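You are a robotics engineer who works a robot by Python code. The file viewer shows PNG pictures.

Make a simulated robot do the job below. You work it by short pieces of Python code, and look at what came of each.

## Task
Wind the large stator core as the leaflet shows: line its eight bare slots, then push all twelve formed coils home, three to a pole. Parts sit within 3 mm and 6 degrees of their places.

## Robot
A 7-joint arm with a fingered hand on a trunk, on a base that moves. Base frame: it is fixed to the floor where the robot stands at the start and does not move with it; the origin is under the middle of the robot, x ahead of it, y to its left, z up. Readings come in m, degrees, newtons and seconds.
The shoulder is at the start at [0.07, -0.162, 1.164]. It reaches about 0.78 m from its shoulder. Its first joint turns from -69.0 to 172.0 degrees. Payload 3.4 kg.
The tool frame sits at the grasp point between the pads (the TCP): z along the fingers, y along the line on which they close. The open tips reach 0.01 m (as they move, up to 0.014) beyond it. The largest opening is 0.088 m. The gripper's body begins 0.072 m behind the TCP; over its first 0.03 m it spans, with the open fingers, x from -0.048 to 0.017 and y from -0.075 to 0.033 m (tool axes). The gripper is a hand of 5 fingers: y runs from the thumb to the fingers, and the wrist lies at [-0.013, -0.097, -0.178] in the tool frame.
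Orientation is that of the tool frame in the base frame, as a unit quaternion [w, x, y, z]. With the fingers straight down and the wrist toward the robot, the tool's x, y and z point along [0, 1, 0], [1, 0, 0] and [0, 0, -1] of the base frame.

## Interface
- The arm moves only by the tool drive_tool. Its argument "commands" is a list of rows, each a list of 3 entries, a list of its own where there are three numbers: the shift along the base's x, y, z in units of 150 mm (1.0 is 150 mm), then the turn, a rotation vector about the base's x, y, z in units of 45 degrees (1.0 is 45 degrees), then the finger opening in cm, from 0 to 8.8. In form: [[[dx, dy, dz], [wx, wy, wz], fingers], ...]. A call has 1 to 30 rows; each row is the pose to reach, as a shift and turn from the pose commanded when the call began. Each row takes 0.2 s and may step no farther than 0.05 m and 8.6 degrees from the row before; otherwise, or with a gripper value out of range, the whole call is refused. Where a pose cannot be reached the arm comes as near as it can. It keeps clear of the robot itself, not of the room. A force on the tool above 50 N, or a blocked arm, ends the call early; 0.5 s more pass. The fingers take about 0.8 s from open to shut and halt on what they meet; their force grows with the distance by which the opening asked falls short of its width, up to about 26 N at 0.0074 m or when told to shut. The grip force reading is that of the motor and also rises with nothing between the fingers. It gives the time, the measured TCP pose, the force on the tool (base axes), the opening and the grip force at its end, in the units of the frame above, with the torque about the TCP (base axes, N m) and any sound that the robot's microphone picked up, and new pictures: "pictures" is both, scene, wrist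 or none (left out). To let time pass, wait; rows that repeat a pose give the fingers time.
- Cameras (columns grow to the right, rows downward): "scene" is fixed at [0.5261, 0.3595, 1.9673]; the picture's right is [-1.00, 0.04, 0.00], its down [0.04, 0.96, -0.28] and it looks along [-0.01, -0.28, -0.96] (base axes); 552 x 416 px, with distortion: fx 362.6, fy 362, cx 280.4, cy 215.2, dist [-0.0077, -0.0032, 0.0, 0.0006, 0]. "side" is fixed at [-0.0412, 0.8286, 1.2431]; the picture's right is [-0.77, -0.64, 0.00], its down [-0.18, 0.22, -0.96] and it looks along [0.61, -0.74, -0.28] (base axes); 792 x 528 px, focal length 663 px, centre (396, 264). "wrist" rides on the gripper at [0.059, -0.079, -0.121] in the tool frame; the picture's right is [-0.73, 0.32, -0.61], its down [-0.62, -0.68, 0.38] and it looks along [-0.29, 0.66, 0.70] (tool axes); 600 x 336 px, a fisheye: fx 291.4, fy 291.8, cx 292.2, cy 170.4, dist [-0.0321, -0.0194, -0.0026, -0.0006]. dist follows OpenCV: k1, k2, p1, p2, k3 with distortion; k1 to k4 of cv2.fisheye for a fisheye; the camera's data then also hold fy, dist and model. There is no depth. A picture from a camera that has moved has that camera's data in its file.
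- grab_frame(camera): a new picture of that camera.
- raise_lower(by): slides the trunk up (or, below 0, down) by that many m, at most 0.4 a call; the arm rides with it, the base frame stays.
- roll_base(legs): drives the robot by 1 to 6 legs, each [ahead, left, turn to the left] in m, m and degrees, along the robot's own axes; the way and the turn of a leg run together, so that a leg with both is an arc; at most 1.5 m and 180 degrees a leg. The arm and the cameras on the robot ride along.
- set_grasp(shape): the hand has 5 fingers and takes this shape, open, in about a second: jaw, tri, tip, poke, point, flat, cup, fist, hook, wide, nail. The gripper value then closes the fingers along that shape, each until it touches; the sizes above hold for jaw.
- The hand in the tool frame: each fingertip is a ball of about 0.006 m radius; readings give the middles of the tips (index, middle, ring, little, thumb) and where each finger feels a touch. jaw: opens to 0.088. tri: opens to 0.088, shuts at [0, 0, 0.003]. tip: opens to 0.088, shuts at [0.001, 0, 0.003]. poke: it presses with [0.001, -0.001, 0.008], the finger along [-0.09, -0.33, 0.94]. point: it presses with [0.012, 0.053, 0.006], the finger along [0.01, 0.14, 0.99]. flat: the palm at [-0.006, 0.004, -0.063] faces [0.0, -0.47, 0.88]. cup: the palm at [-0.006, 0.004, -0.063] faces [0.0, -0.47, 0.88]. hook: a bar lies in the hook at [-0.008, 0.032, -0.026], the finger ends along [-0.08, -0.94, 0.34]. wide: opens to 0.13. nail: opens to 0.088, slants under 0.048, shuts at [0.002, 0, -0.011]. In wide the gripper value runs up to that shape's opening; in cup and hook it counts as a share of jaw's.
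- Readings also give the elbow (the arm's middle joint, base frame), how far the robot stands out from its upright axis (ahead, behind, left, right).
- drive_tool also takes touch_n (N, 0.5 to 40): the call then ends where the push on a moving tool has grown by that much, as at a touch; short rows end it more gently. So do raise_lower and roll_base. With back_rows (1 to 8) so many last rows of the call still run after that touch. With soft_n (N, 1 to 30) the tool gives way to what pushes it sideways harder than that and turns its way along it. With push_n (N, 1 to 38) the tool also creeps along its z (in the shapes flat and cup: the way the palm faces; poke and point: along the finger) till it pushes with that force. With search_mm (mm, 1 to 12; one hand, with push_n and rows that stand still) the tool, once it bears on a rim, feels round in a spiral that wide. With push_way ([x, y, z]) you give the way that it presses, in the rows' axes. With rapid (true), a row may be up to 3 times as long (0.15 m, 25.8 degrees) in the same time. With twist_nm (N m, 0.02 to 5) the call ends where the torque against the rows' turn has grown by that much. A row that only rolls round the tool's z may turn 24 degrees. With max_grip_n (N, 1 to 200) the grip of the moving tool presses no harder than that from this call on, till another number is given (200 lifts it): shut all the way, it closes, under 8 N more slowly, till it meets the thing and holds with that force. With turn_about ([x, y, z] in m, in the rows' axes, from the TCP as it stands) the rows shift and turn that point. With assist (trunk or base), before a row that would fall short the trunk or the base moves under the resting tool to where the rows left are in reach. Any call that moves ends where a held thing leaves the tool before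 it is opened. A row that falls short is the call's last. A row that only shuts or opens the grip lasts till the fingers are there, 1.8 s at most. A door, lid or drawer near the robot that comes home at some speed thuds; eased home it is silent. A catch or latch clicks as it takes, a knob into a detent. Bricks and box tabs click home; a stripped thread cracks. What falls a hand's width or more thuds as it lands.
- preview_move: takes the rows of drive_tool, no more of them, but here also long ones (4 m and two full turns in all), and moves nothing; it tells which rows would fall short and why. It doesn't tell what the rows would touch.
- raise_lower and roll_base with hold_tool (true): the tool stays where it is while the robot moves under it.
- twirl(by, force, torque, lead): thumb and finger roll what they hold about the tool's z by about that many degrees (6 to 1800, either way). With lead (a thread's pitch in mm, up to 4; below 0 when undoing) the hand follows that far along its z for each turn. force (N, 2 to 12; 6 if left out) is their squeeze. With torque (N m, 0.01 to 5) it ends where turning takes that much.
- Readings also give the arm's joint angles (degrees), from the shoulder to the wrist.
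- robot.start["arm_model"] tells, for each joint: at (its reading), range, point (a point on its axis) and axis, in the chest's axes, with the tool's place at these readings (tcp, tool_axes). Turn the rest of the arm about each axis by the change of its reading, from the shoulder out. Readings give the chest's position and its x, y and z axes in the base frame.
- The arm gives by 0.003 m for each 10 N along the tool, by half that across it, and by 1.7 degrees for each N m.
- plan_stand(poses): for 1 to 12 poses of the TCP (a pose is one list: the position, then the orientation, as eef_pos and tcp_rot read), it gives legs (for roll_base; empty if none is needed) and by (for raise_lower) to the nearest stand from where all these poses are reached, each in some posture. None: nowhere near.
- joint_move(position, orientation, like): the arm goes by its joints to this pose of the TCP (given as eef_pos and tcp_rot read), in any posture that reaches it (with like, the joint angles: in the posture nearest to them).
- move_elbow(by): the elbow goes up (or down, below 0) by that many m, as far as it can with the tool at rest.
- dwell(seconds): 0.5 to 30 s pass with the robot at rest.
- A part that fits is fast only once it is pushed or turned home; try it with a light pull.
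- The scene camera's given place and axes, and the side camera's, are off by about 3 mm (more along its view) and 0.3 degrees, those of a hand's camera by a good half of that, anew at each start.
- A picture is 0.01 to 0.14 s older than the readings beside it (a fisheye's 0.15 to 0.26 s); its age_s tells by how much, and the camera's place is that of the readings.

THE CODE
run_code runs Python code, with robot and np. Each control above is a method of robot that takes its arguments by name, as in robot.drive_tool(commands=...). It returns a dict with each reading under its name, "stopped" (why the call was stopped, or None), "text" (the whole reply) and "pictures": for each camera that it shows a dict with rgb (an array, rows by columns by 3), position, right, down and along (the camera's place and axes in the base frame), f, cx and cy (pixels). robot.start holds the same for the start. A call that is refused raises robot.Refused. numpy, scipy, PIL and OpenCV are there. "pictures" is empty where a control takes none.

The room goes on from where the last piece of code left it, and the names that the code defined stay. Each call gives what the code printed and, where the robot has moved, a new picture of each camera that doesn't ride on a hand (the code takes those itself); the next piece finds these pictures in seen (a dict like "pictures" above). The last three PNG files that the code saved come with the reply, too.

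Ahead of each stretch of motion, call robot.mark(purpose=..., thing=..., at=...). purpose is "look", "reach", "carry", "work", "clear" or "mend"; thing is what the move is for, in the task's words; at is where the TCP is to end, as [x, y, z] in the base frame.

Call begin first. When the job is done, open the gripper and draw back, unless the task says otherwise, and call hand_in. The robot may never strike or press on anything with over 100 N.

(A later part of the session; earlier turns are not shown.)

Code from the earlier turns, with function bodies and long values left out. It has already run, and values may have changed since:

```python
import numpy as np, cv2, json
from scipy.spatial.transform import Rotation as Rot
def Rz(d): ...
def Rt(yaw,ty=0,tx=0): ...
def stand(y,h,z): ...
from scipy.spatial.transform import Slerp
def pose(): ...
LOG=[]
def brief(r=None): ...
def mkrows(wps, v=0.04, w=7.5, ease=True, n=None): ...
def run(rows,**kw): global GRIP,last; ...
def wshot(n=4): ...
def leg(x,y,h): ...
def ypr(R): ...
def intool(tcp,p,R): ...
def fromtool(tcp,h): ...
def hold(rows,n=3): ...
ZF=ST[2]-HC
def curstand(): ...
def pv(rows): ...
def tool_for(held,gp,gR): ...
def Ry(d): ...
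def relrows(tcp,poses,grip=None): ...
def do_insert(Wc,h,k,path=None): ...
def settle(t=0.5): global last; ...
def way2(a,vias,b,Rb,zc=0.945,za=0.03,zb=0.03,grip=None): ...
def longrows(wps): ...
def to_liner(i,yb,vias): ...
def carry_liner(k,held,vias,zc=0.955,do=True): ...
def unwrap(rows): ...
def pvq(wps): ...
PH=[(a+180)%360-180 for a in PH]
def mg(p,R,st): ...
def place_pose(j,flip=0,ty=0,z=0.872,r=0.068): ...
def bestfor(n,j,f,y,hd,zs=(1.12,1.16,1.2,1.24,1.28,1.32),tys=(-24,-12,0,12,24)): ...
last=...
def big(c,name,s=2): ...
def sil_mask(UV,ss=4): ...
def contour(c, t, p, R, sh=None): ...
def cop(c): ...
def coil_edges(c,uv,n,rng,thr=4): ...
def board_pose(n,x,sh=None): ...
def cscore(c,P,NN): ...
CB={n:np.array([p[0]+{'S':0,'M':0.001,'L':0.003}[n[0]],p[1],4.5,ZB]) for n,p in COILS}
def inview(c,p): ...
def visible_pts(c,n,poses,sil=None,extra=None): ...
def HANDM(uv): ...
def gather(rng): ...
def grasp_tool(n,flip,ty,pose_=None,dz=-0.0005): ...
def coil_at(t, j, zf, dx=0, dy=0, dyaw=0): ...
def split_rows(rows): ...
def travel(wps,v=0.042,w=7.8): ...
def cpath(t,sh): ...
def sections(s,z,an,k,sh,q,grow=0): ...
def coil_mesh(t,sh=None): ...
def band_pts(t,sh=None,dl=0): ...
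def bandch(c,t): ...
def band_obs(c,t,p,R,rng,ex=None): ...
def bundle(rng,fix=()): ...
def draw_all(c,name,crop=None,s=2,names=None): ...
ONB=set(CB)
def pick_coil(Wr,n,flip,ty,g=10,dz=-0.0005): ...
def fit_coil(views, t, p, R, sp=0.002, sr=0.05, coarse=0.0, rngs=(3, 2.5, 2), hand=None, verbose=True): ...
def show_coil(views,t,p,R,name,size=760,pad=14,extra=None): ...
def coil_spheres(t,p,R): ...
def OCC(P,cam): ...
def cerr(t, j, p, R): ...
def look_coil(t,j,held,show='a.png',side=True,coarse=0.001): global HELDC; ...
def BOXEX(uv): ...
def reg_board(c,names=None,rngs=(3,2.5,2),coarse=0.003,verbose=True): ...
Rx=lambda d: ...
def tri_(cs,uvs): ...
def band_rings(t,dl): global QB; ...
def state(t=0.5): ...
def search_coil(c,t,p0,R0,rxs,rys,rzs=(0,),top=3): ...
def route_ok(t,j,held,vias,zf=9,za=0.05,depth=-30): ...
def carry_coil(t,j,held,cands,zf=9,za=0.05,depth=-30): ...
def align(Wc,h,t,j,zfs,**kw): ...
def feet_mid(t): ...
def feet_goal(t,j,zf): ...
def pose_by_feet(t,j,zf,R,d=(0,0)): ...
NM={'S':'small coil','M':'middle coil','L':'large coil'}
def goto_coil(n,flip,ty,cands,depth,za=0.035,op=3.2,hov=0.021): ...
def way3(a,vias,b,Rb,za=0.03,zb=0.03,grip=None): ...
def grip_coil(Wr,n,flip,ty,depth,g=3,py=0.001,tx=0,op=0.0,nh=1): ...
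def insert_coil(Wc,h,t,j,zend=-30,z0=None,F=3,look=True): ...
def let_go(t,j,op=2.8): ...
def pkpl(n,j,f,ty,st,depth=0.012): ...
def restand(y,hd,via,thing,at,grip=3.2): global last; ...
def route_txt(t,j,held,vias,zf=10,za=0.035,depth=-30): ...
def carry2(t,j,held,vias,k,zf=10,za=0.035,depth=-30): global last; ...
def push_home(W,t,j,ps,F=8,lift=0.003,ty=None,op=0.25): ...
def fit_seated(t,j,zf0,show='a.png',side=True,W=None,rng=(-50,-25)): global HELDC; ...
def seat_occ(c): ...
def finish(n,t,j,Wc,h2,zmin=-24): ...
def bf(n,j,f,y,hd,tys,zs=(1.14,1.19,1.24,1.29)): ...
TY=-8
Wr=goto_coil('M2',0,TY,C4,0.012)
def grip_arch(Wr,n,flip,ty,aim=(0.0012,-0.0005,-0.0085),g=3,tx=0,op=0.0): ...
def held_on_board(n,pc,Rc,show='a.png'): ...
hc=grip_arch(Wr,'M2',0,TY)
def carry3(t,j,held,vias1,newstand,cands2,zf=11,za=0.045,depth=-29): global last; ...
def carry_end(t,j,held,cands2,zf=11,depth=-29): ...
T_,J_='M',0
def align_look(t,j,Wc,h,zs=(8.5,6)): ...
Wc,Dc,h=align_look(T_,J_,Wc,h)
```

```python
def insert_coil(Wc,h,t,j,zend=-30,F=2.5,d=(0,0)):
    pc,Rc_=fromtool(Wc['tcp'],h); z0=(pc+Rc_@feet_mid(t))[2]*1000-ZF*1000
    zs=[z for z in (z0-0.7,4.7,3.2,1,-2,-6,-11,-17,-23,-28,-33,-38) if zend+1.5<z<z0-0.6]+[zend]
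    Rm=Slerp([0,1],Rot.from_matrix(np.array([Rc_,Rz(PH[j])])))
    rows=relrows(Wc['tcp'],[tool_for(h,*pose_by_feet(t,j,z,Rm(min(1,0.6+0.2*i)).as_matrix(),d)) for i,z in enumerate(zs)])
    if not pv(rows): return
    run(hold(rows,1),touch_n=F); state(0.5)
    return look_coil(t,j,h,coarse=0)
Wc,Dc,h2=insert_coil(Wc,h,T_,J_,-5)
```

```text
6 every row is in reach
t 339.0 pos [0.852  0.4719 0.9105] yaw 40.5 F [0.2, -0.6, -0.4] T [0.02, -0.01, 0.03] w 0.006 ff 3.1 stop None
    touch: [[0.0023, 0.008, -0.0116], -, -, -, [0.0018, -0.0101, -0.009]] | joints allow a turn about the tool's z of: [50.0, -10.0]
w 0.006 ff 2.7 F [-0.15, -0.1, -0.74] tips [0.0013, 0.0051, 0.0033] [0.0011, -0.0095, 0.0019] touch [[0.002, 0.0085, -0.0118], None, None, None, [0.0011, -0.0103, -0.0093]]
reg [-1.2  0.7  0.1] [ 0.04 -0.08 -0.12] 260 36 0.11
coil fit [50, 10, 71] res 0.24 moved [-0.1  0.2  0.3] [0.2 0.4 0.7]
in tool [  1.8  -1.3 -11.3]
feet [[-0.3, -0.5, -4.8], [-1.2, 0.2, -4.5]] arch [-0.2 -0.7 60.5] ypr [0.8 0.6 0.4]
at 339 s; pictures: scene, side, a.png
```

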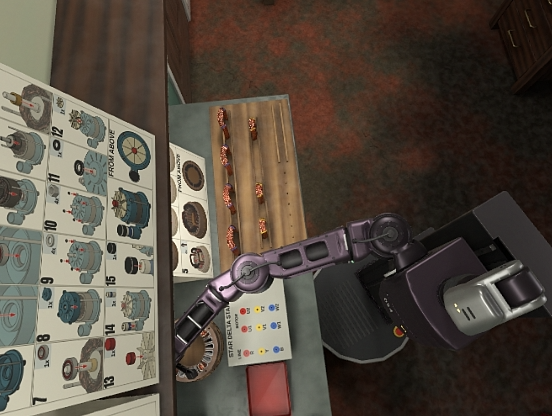

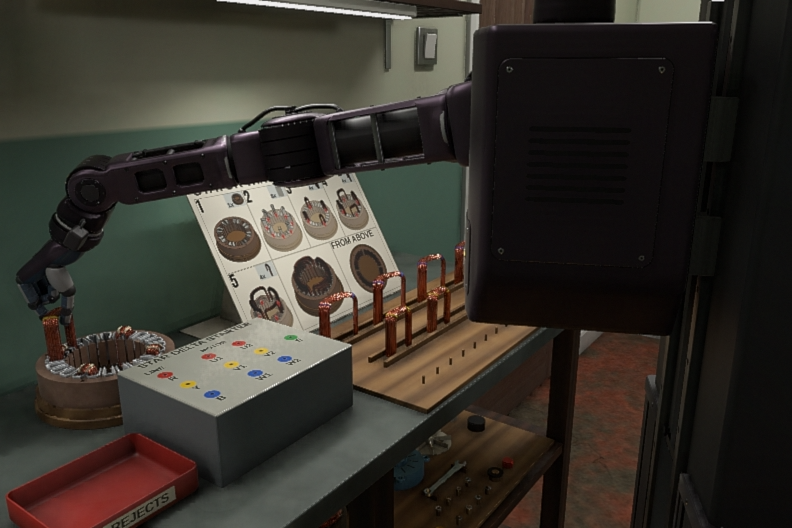

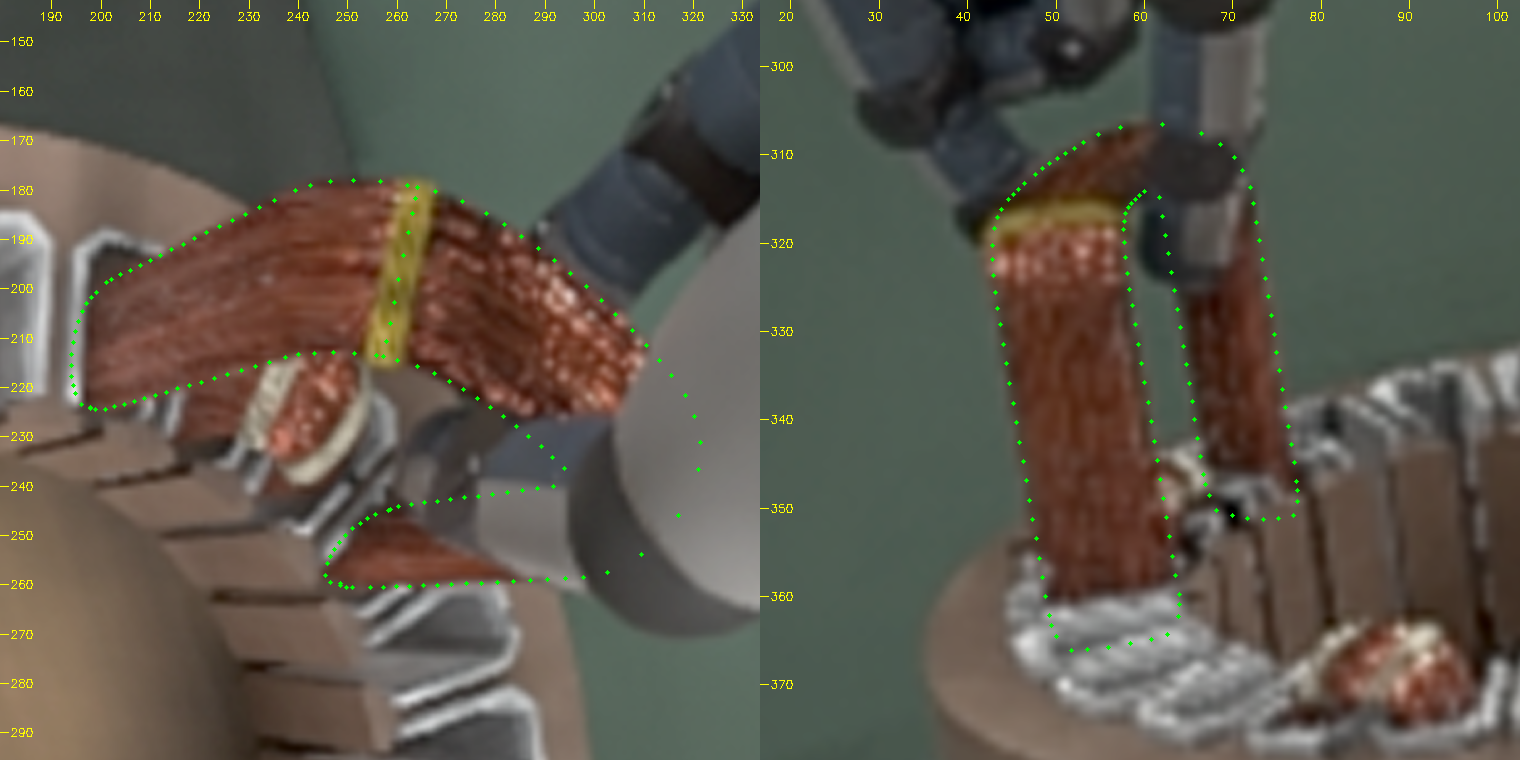

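```python
Wc,Dc,h2=insert_coil(Wc,h2,T_,J_,-27)
if not LOG[-1]['stopped']: finish('M2',T_,J_,Wc,h2,zmin=-22)
```

```text
6 every row is in reach
t 341.2 pos [0.8513 0.4726 0.8878] yaw 39.9 F [-0.2, -0.7, -0.4] T [0.0, -0.02, -0.01] w 0.006 ff 3.1 stop None
    touch: [[0.0021, 0.007, -0.0102], -, -, -, [0.0012, -0.0098, -0.0088]] | joints allow a turn about the tool's z of: [50.0, 0.0]
w 0.006 ff 3.4 F [-0.41, -0.12, -1.01] tips [0.0013, 0.0051, 0.0033] [0.0011, -0.0095, 0.0019] touch [[0.0014, 0.0079, -0.0112], None, None, None, [0.0011, -0.0102, -0.008]]
reg [-0.4 -0.3 -0.7] [ 0.02 -0.05 -0.03] 238 33 0.19
coil fit [32, 10, 43] res 0.21 moved [-0.3  0.1  0.5] [-0.4 -0.6 -0.4]
in tool [  1.9  -1.7 -11.7]
feet [[0.8, 0.2, -27.3], [0.8, -0.4, -27.6]] arch [ 0.4  0.3 37.9] ypr [-0.1 -0.4 -0.3]
t 343.2 pos [0.8507 0.4727 0.8888] yaw 39.9 F [-0.6, -0.3, 0.0] T [-0.01, 0.02, -0.01] w 0.029 ff 0.1 stop None
    mean force: [0.09, -0.01, -0.41] | joints allow a turn about the tool's z of: [50.0, 0.0]
reg [-0.3 -1.  -0.7] [ 0.32 -0.12 -0.04] 195 31 0.19
band scan -48.0
coil fit [27, 10, 26] res 0.26 moved [-1.1  1.1  3.1] [ 0.4 -0.4  0.8]
feet [[-0.6, 1.4, -45.1], [-0.0, 1.7, -44.8]] arch [-0.8  1.1 20.4] ypr [ 0.8 -0.4  0.4]
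3 every row is in reach
t 345.6 pos [0.8487 0.4744 0.8976] yaw 39.9 F [0.0, -0.4, 0.0] T [-0.01, 0.0, 0.01] w 0.0016 ff 0.0 stop None
    joints allow a turn about the tool's z of: [50.0, -10.0]
t 346.9 pos [0.8493 0.4739 0.8937] yaw 39.9 F [0.4, 0.6, 0.0] T [0.02, -0.01, 0.0] w 0.0034 ff 0.0 stop stopped in row 4: the force on the tool changed by as much as was asked; the commanded pose now lies on the row's line, as far along as the tool got
    joints allow a turn about the tool's z of: [50.0, -10.0] | stopped in row 4: the force on the tool changed by as much as was asked; the commanded pose now lies on the row's line, as far along as the tool got
pressed down by 3.9 mm of 3.0 free []
tips at -36.2 (home about -37)
at 347 s; pictures: scene, side, a.png, b.png
```

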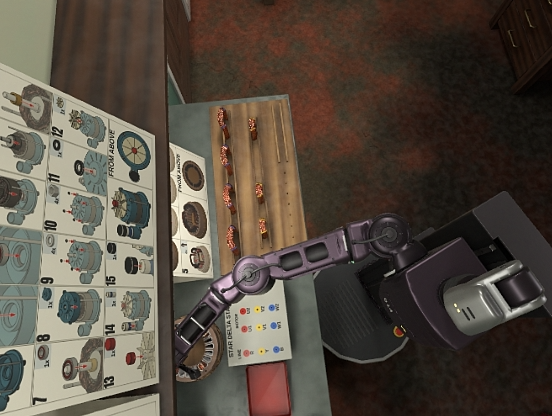

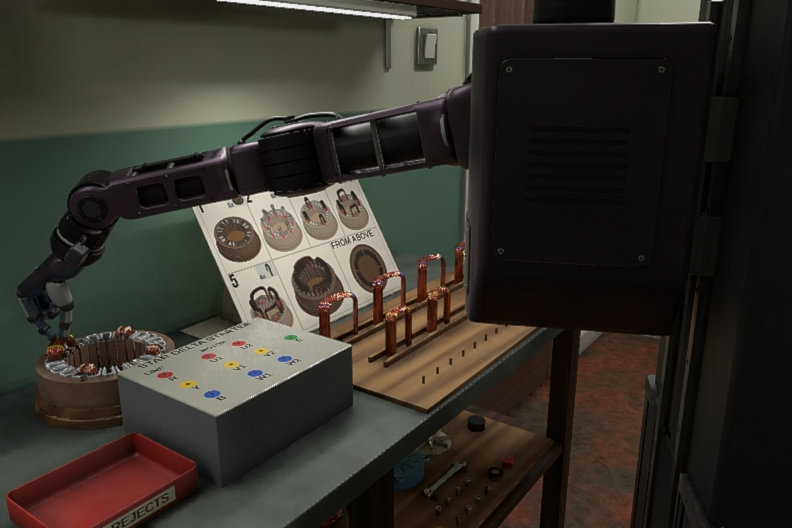

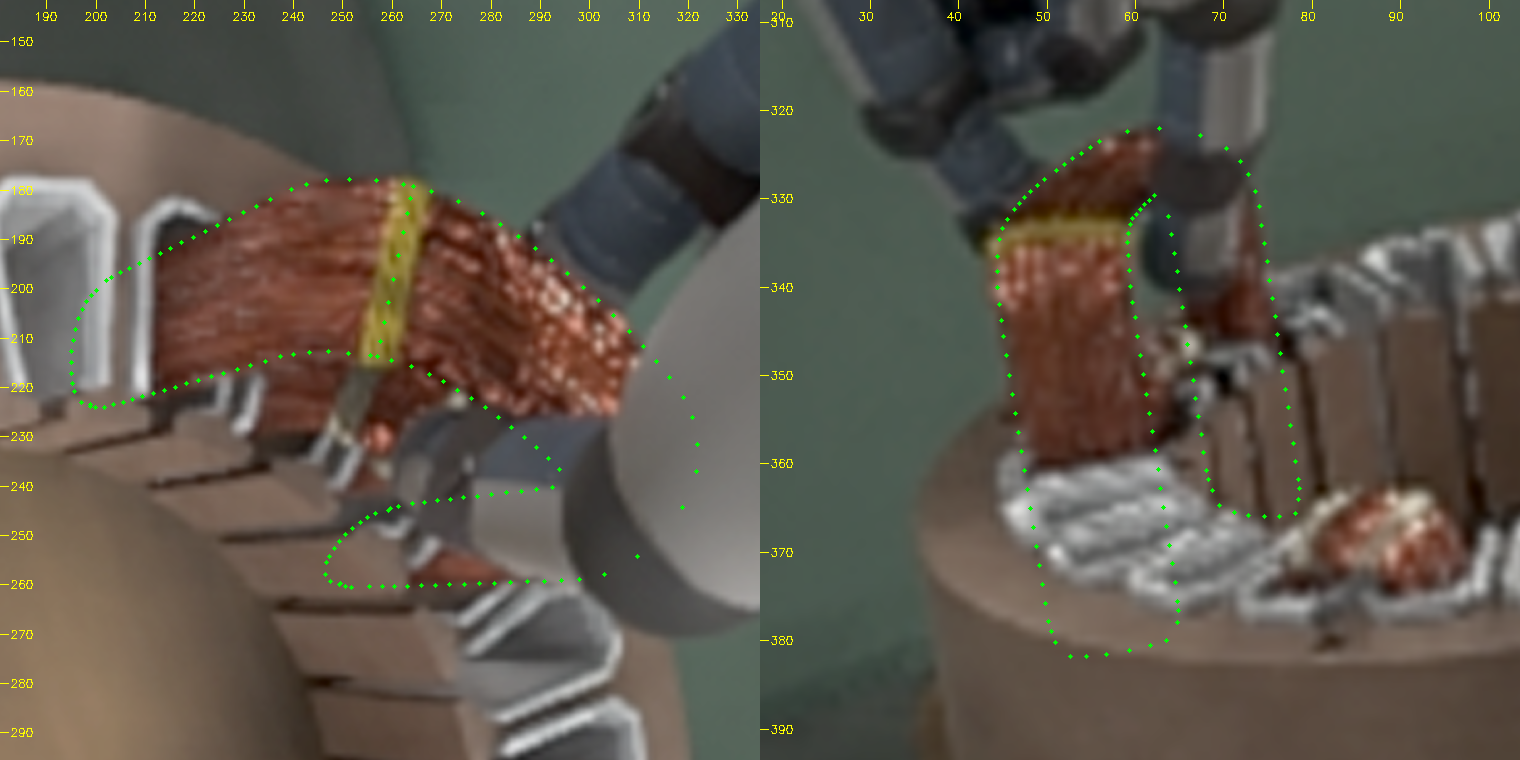

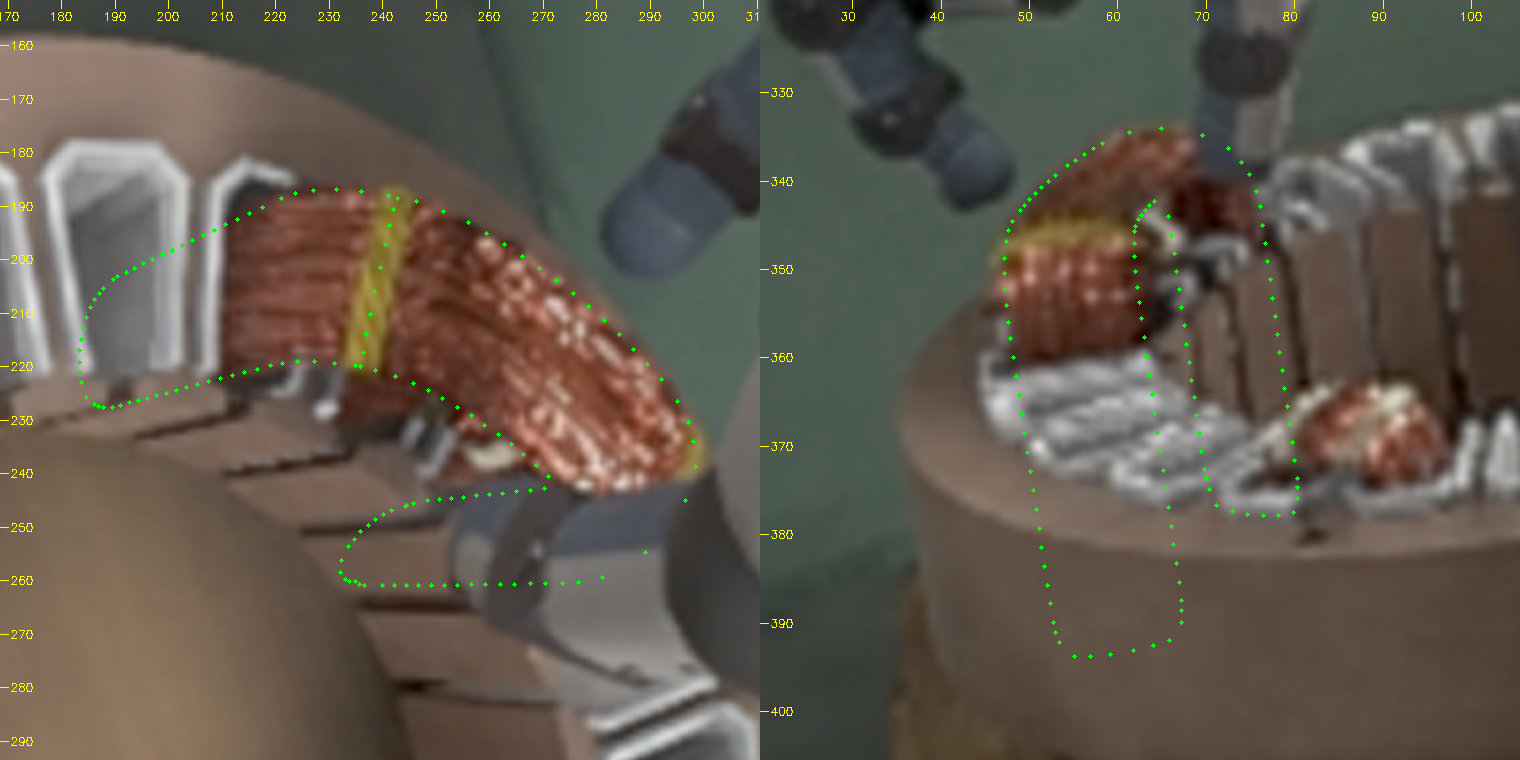

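```python
TY=-26
C5=[[(0.77,0.32,0.955,32,-10),(0.70,0.10,0.955,20,-15),(0.64,-0.14,0.95,8,-24)],
    [(0.77,0.32,0.955,32,-10),(0.74,0.10,0.955,15,-15),(0.67,-0.14,0.95,5,-24)],
    [(0.77,0.32,0.955,40,-10),(0.68,0.10,0.955,40,-20),(0.62,-0.14,0.95,20,-24)]]
Wr=goto_coil('M3',0,TY,C5,0.012)
if Wr is not None and abs(CB['M3'][2]-4.7)<2.5: hc=grip_arch(Wr,'M3',0,TY,aim=(0.0015,-0.0012,-0.009))
```

```text
20 every row is in reach
23 every row is in reach
t 352.4 pos [ 0.6001 -0.2759  0.9005] yaw 4.9 F [1.3, 0.2, -0.2] T [0.03, -0.01, 0.01] w 0.0305 ff 0.0 stop None
    joints allow a turn about the tool's z of: [0.0, 0.0]
    [56.6, 114.4, -114.7, 77.5, 76.0, 2.5, 8.5] [0.34, -0.1042, 1.249]
board reg [ 0.9  0.7 -0.7] [0.12 0.06 0.1 ] 306 0.24
coil fit [122, 10] res 0.2 moved [ 0.2 -0.3 -0.4] [-0.  -0.  -0.3]
[ 0.6014 -0.2794  0.8765] [ 4.7 -0.  -0. ]
shift [  2.9 -10.3 -29.6] turn [-0.   0.  -0.2]
6 every row is in reach
t 355.7 pos [ 0.6037 -0.2879  0.8712] yaw 4.6 F [-0.4, 0.3, -0.1] T [-0.02, -0.02, 0.01] w 0.0074 ff 3.1 stop None
    mean force: [-0.25, -0.02, -0.05] | touch: [[0.0005, 0.0107, -0.0075], -, -, -, [-0.0002, -0.0081, -0.007]] | joints allow a turn about the tool's z of: [0.0, -50.0]
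w 0.0069 ff 3.3 F [-0.46, 0.14, -0.06] tips [0.0014, 0.0091, 0.0032] [-0.0005, -0.009, 0.0014] touch [[0.0, 0.0095, -0.0073], None, None, None, [-0.0011, -0.0084, -0.0066]]
board reg [ 1.5  1.6 -2.2] [-0.05  0.04  0.06] 128 0.18
coil fit [105, 10] res 0.26 moved [ 3.4 -0.9  0. ] [-3.9 -0.7  2.2]
in tool [ 2.   0.6 -9.4] ypr [ 6.9 -0.6 -3.9] rise 0.0
at 356 s; pictures: scene, side, a.png
```

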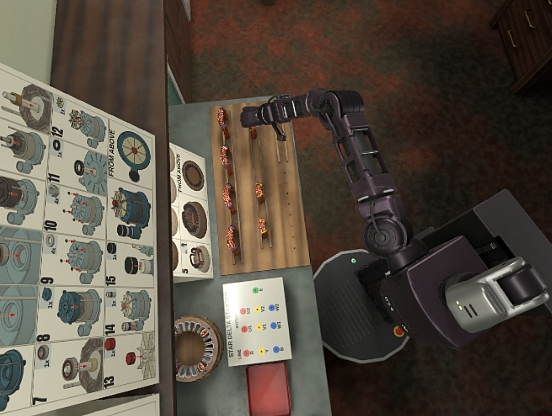

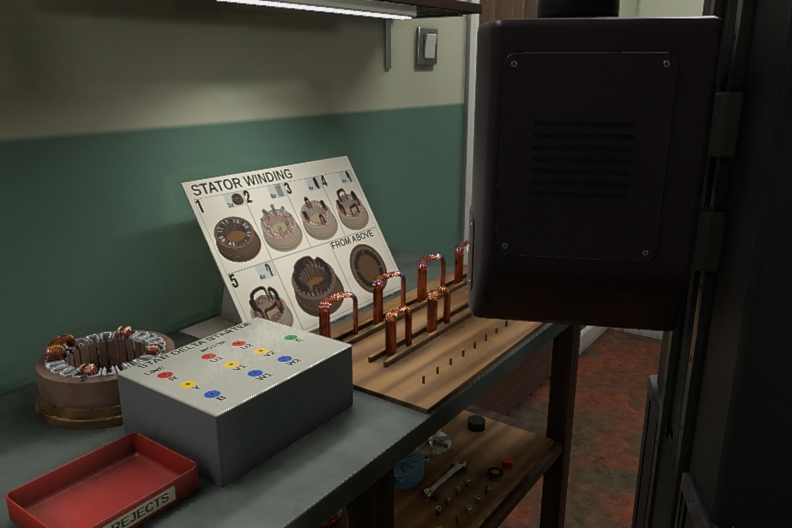

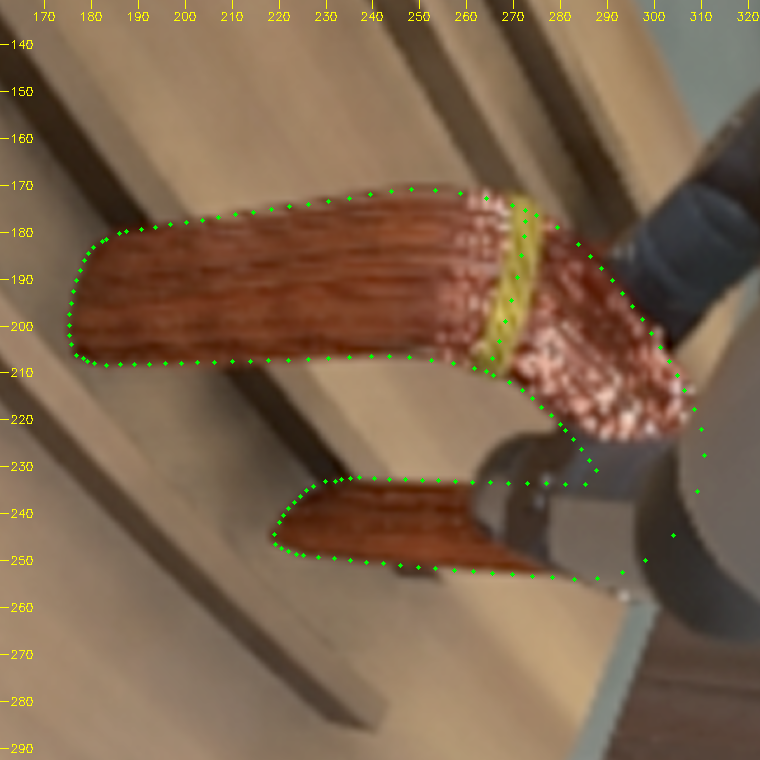

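```python
T_,J_='M',1
ok=carry3(T_,J_,hc,[(0.63,-0.20,0.975,14,-26),(0.68,-0.03,0.98,42,-26),(0.71,0.16,0.98,78,-26)],None,[[(0.745,0.36,0.978,116,-25)],[(0.72,0.36,0.978,120,-25)]],zf=13)
if ok: Wc,Dc,h=look_coil(T_,J_,hc)
```

```text
17 every row is in reach
t 360.9 pos [0.7084 0.1586 0.9822] yaw 77.7 F [1.5, 0.4, -0.9] T [-0.01, -0.04, 0.03] w 0.0027 ff 3.2 stop None
    touch: [[0.0017, 0.0098, -0.0081], -, -, -, [0.0011, -0.0086, -0.0062]] | joints allow a turn about the tool's z of: [0.0, -260.0]
[-16.9, 124.2, -27.7, 114.4, 63.5, 8.8, 2.3] [0.475, 0.0011, 1.348] 1.2013
would fall short: row 7, 8, 9 (row 7: joint 1, 2 at its end (1 is at the shoulder); short by 0.036 m and 4.0 degrees; another posture of the arm reach
would fall short: row 8, 9, 10 (row 8: joint 1, 2 at its end (1 is at the shoulder); short by 0.037 m and 3.0 degrees; another posture of the arm reac
at 361 s; pictures: scene, side
```

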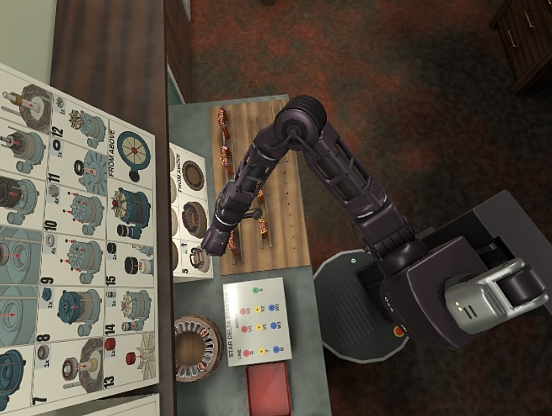

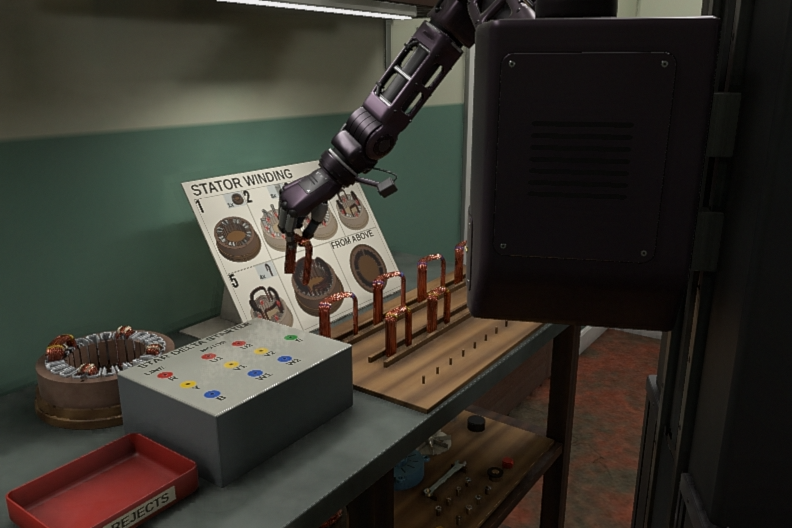

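```python
last=robot.move_elbow(by=-0.13); brief(); print(last['joint angles'],last['elbow'])
if carry_end(T_,J_,hc,[[(0.745,0.36,0.978,116,-25)],[(0.72,0.36,0.978,120,-25)]],zf=13): Wc,Dc,h=look_coil(T_,J_,hc)
```

```text
t 363.1 pos [0.7086 0.1582 0.9822] yaw 77.7 F [0.0, 0.5, -0.8] T [-0.04, 0.01, -0.02] w 0.0027 ff 3.5 stop None
    touch: [[0.0011, 0.0093, -0.0087], -, -, -, [0.0011, -0.0082, -0.0058]] | out of reach, approached as far as the arm can: row 1
[-4.5, 113.8, -28.3, 114.5, -57.6, 8.2, 117.3] [0.4515, -0.0416, 1.3063]
every row is in reach
13 every row is in reach
t 368.1 pos [0.7644 0.4834 0.9309] yaw 129.5 F [0.1, -0.1, -1.2] T [0.04, 0.01, 0.0] w 0.0027 ff 3.2 stop None
    touch: [[0.0014, 0.0092, -0.008], -, -, -, [0.0004, -0.0088, -0.007]] | joints allow a turn about the tool's z of: [50.0, -30.0]
    [69.4, 31.8, -66.0, 55.6, -75.6, 66.9, 83.6] [0.5843, 0.1969, 1.1109]
w 0.0027 ff 3.0 F [0.06, 0.22, -0.83] tips [0.002, 0.0081, 0.0043] [0.0011, -0.0092, 0.0029] touch [[0.0021, 0.0097, -0.0087], None, None, None, [0.001, -0.0081, -0.0069]]
reg [-2.  -1.9 -1.2] [ 0.25 -0.17 -0.2 ] 263 42 0.2
coil fit [96, 10, 88] res 0.29 moved [ 0.1  1.  -0.2] [-4.7 -4.1  0.2]
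in tool [ 3.   0.7 -9.7]
feet [[6.1, -2.5, 13.6], [2.4, -6.2, 9.0]] arch [-0.5  1.4 76.4] ypr [ 0.5 -4.5 -5.4]
at 369 s; pictures: scene, side, a.png
```

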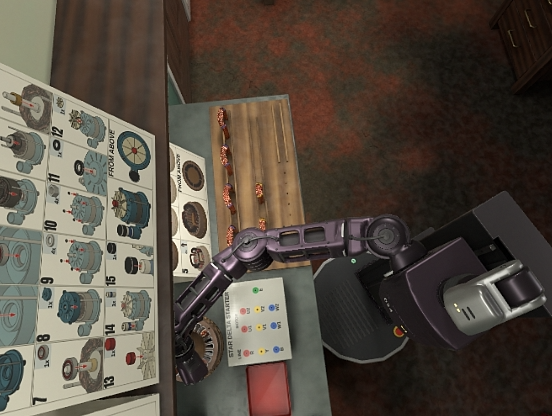

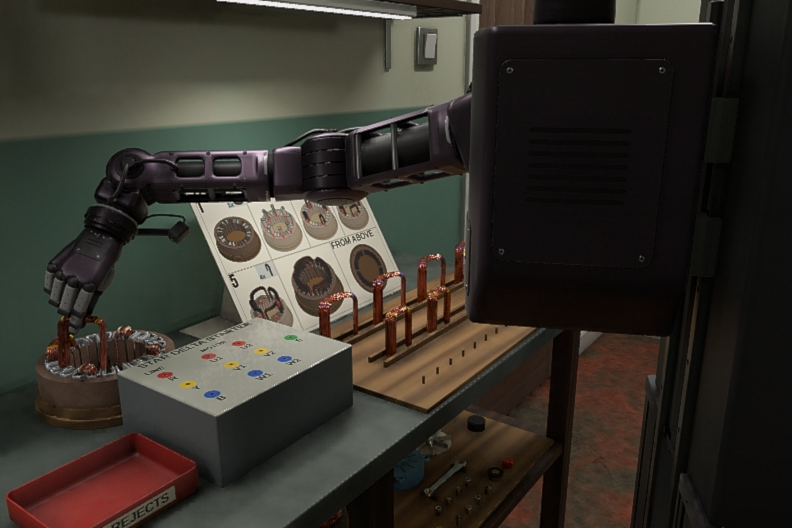

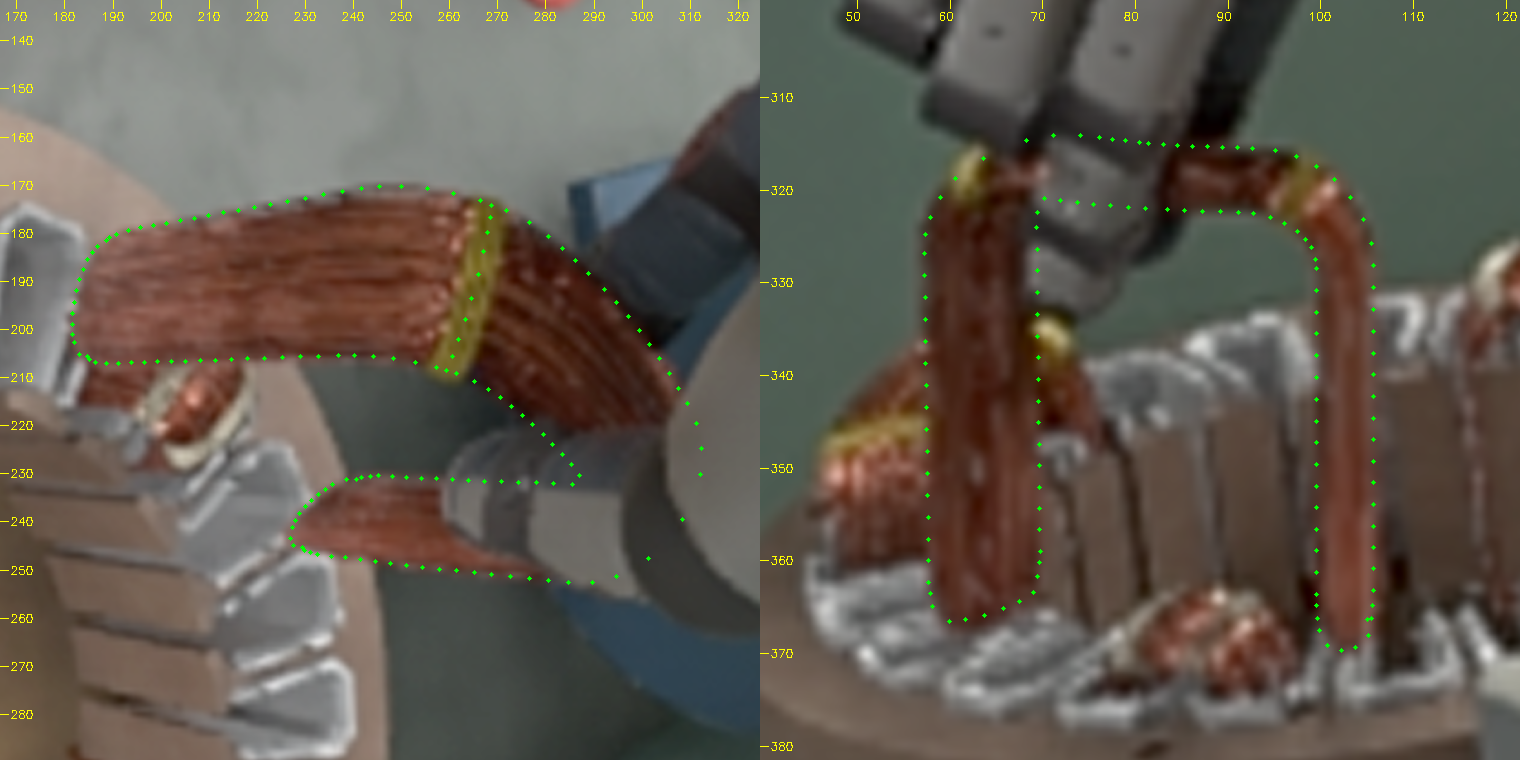

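```python
res=align_look(T_,J_,Wc,h,zs=(10,7))
if res: Wc,Dc,h=res
```

```text
4 every row is in reach
t 369.8 pos [0.7651 0.4842 0.9265] yaw 129.5 F [-0.5, -0.8, -0.7] T [0.02, -0.01, -0.01] w 0.0027 ff 3.5 stop None
    touch: [[0.0024, 0.0097, -0.0093], -, -, -, [0.0014, -0.0082, -0.0078]] | joints allow a turn about the tool's z of: [50.0, -20.0]
w 0.0027 ff 3.0 F [-0.09, 0.05, -1.16] tips [0.002, 0.0081, 0.0043] [0.0011, -0.0092, 0.0029] touch [[0.0017, 0.0101, -0.0091], None, None, None, [0.0012, -0.0085, -0.0074]]
[72.8, 27.7, -69.6, 50.1, -78.4, 71.1, 86.4]
reg [-2.2 -1.1 -0.7] [ 0.25 -0.06 -0.12] 274 41 0.11
coil fit [98, 10, 88] res 0.28 moved [-0.   0.1 -0.2] [-2.  -0.2  0. ]
in tool [ 3.1  0.7 -9.5]
feet [[1.8, -2.1, 7.8], [-0.3, -2.7, 6.3]] arch [ 0.7 -0.5 72.3] ypr [ 0.1 -0.1 -1.8]
at 370 s; pictures: scene, side, a.png
```

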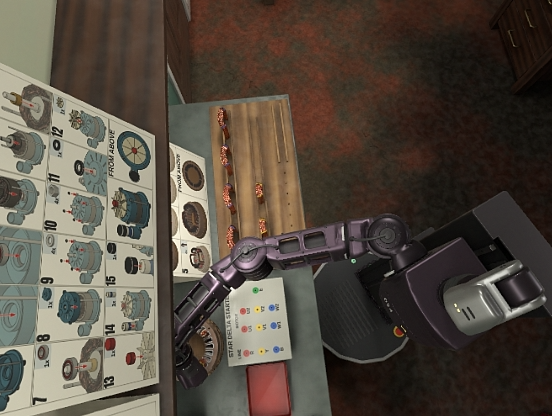

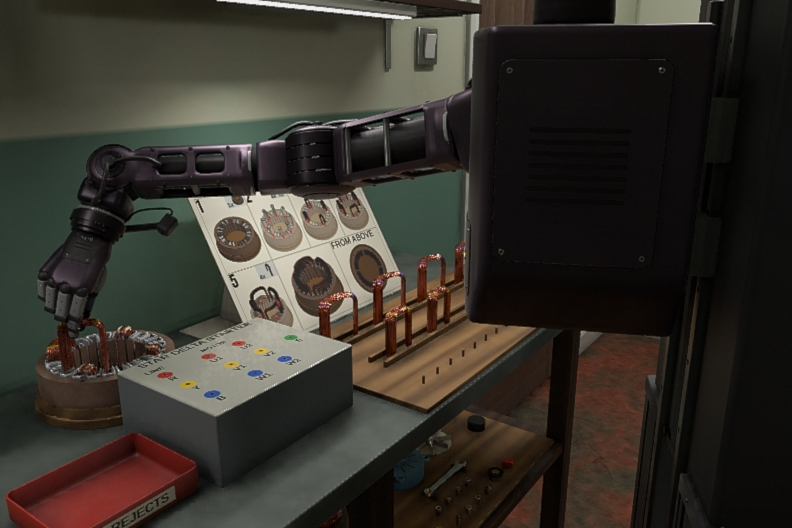

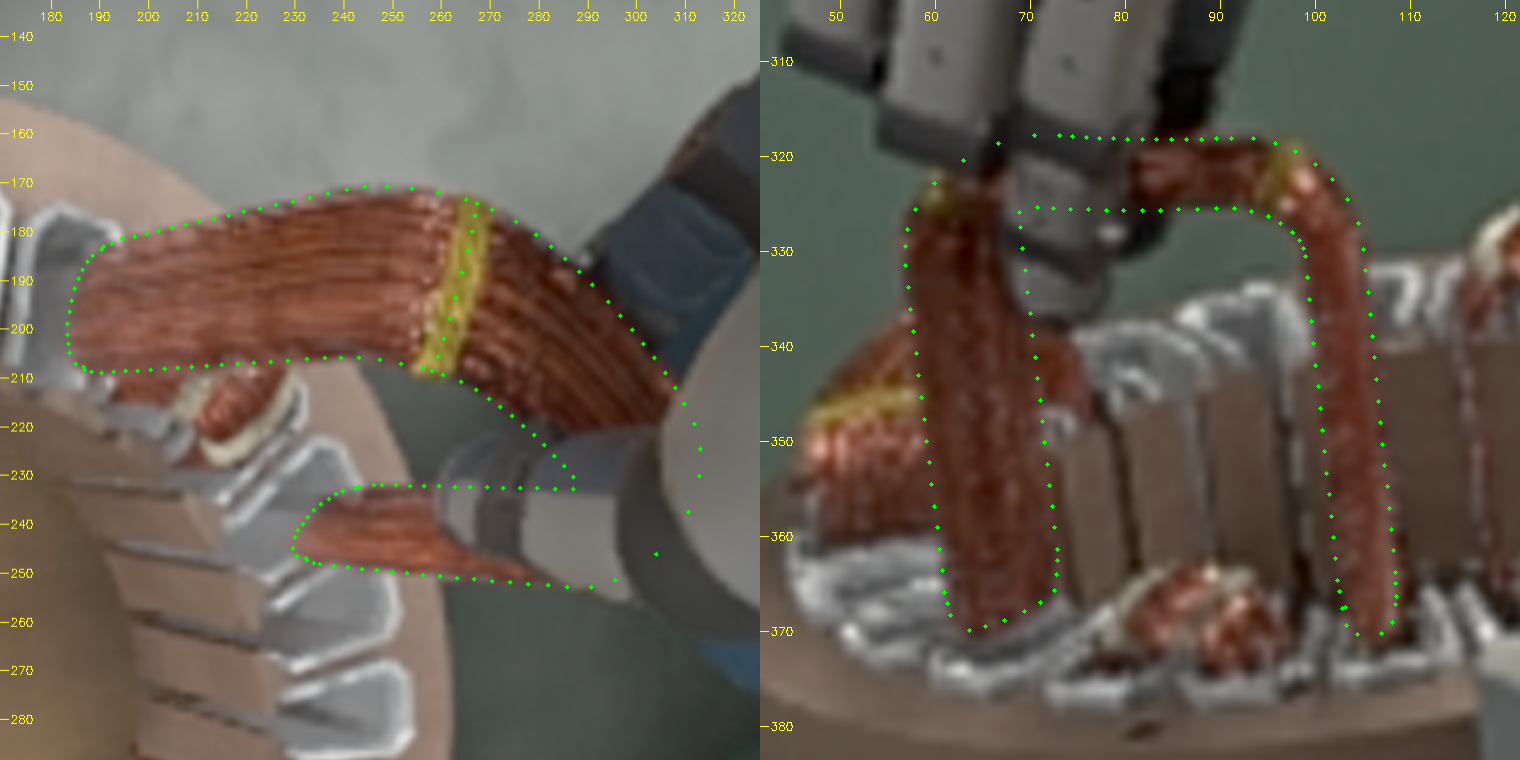

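```python
def insert_coil(Wc,h,t,j,zend=-30,F=2.5,d=(0,0),keep=True):
    pc,Rc_=fromtool(Wc['tcp'],h); z0=(pc+Rc_@feet_mid(t))[2]*1000-ZF*1000
    zs=[z for z in (z0-0.4,z0-1.2,4.2,2.8,1,-2,-6,-11,-17,-23,-28,-33,-38) if zend+1.5<z<z0-0.3]+[zend]
    zs=[z for i,z in enumerate(zs) if i==0 or z<min(zs[:i])-0.5]
    Rp=Rz(PH[j]); yw=ypr(Rp.T@Rc_)[0]; R1=Rz(-yw)@Rc_
    Rm=Slerp([0,1],Rot.from_matrix(np.array([R1,Rp]))); top=min(z0,0)
    fr=lambda i,z: float(np.clip((top-z)/12,0,1)) if keep else min(1,0.6+0.2*i)
    rows=relrows(Wc['tcp'],[tool_for(h,*pose_by_feet(t,j,z,Rm(fr(i,z)).as_matrix(),d)) for i,z in enumerate(zs)])
    if not pv(rows): return
    run(hold(rows,1),touch_n=F); state(0.5)
    return look_coil(t,j,h,coarse=0)
Wc,Dc,h2=insert_coil(Wc,h,T_,J_,-5)
```

```text
7 every row is in reach
t 372.2 pos [0.7627 0.4826 0.9127] yaw 129.5 F [-0.1, 0.5, -0.6] T [-0.02, -0.01, 0.03] w 0.0027 ff 3.3 stop None
    touch: [[0.0028, 0.0098, -0.009], -, -, -, [0.0005, -0.008, -0.0068]] | joints allow a turn about the tool's z of: [50.0, -20.0]
w 0.0027 ff 2.5 F [0.28, 0.1, -1.08] tips [0.002, 0.0081, 0.0043] [0.0011, -0.0092, 0.0029] touch [[0.0027, 0.0095, -0.0091], None, None, None, [0.001, -0.0086, -0.0067]]
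reg [-1.4 -1.1 -0.6] [ 0.17 -0.2  -0.12] 248 37 0.2
coil fit [59, 10, 61] res 0.28 moved [ 0.1 -0.  -0. ] [-0.4 -0.3 -0.2]
in tool [ 3.1  0.8 -9.5]
feet [[1.0, -0.0, -5.1], [0.8, -0.8, -6.4]] arch [ 0.6  1.3 59.6] ypr [-0.1 -0.4 -1.5]
at 373 s; pictures: scene, side, a.png
```

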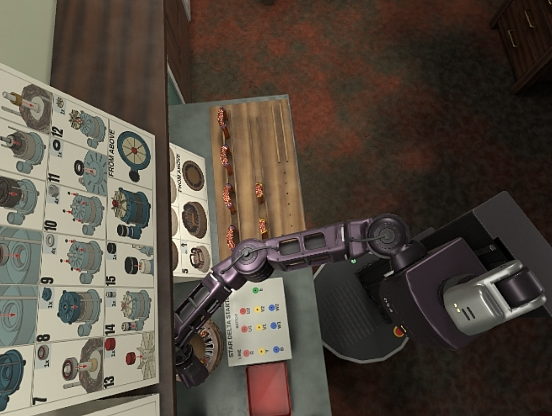

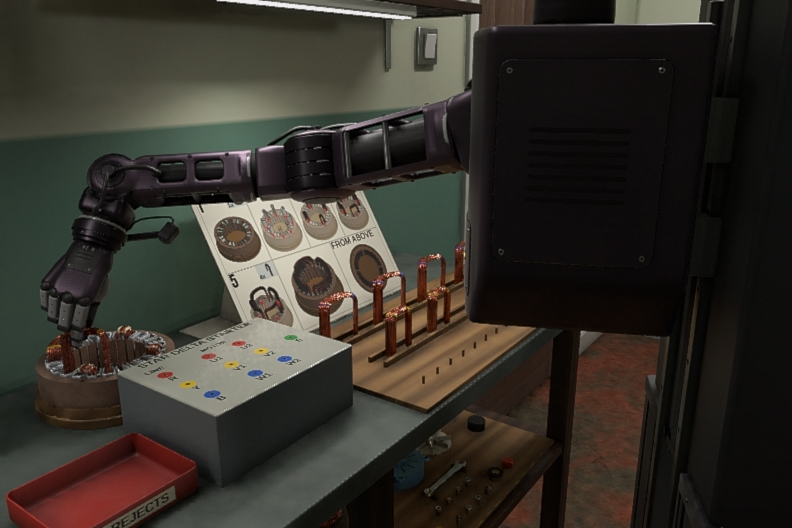

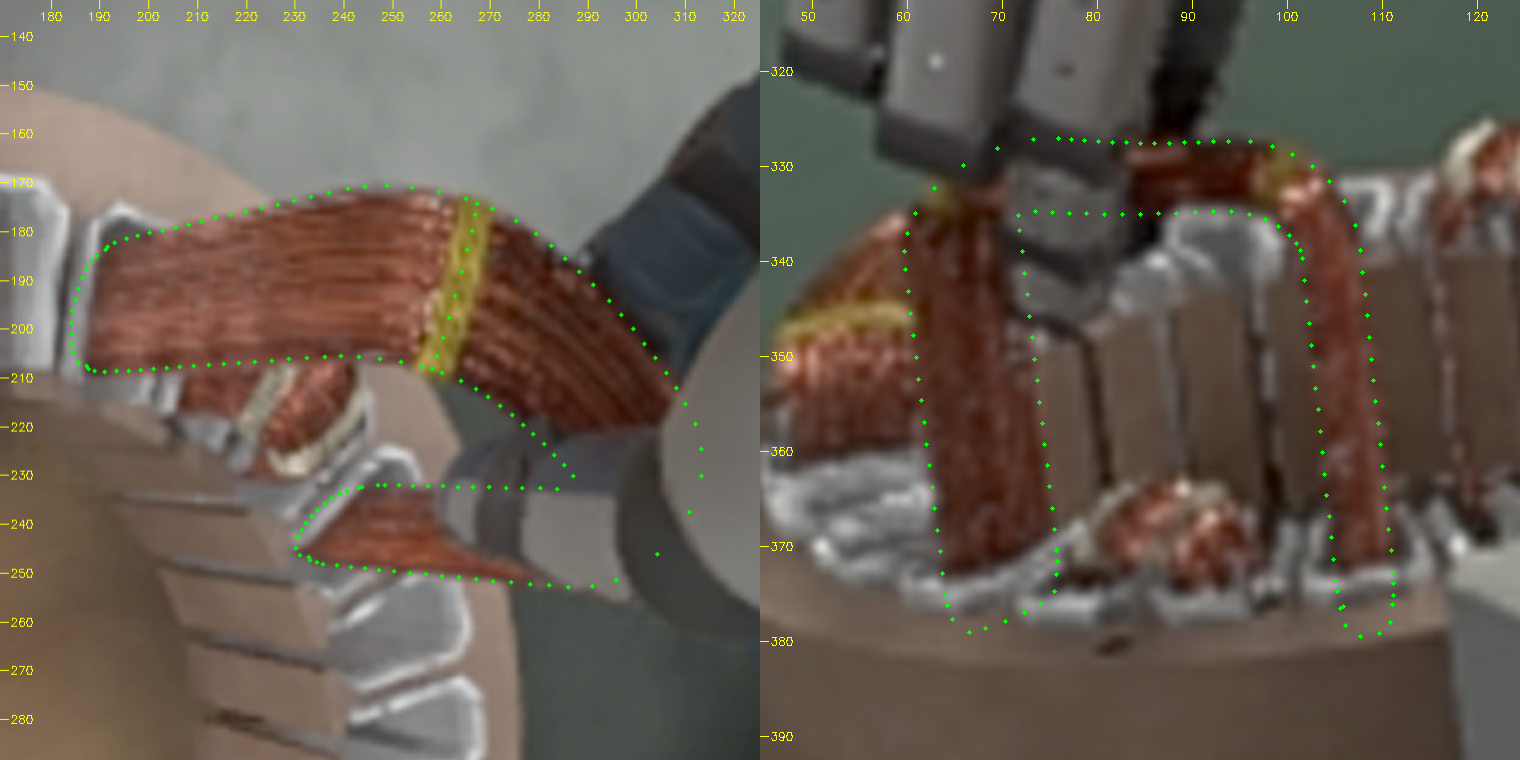

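```python
Wc,Dc,h2=insert_coil(Wc,h2,T_,J_,-28)
if not LOG[-1]['stopped']: finish('M3',T_,J_,Wc,h2,zmin=-22)
```

```text
6 every row is in reach
t 374.5 pos [0.7637 0.4846 0.8916] yaw 129.5 F [-0.1, 0.3, -1.2] T [0.02, -0.01, 0.02] w 0.0067 ff 2.9 stop None
    touch: [[0.002, 0.0104, -0.0099], -, -, -, [0.0013, -0.0081, -0.0065]] | joints allow a turn about the tool's z of: [60.0, -10.0]
w 0.0067 ff 3.1 F [0.35, -0.01, -1.18] tips [0.0003, 0.0069, 0.0027] [0.0017, -0.0087, 0.0023] touch [[0.0027, 0.0097, -0.0102], None, None, None, [0.0007, -0.0079, -0.0077]]
reg [-1.7 -2.5 -0.9] [ 0.21 -0.08 -0.17] 230 33 0.2
coil fit [39, 10, 39] res 0.3 moved [-0.8  0.5  1.6] [-1.5 -1.1 -2.6]
in tool [  3.1  -0.2 -11. ]
feet [[0.9, -0.5, -25.7], [2.4, -2.0, -26.8]] arch [ 0.4  0.5 39.1] ypr [-2.8 -1.2 -1.3]
t 376.5 pos [0.7637 0.4847 0.892 ] yaw 129.5 F [0.3, -0.3, -0.2] T [-0.01, 0.0, 0.0] w 0.0309 ff 0.1 stop None
    mean force: [-0.3, 0.15, -0.26] | joints allow a turn about the tool's z of: [60.0, -10.0]
reg [-1.6 -2.1 -0.7] [ 0.07  0.01 -0.25] 198 30 0.2
band scan -46.0
coil fit [29, 10, 30] res 0.29 moved [0.9 0.5 0. ] [ 0.  -0.6  1. ]
feet [[1.9, 1.3, -46.0], [1.5, -0.1, -46.0]] arch [ 1.2  0.5 19.3] ypr [ 1.  -0.6  0. ]
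3 every row is in reach
t 379.1 pos [0.7576 0.483  0.8971] yaw 129.5 F [-0.4, -0.1, 0.5] T [0.04, 0.01, 0.0] w 0.0051 ff 9.7 stop None
    joints allow a turn about the tool's z of: [50.0, -20.0]
t 380.3 pos [0.7579 0.4825 0.8941] yaw 129.5 F [-0.9, -0.5, 0.4] T [0.0, -0.01, 0.0] w 0.0025 ff 0.1 stop stopped in row 4: the force on the tool changed by as much as was asked; the commanded pose now lies on the row's line, as far along as the tool got
    joints allow a turn about the tool's z of: [50.0, -20.0] | stopped in row 4: the force on the tool changed by as much as was asked; the commanded pose now lies on the row's line, as far along as the tool got
pressed down by 3.0 mm of 3.0 free []
tips at -35.7 (home about -37)
at 380 s; pictures: scene, side, a.png, b.png
```

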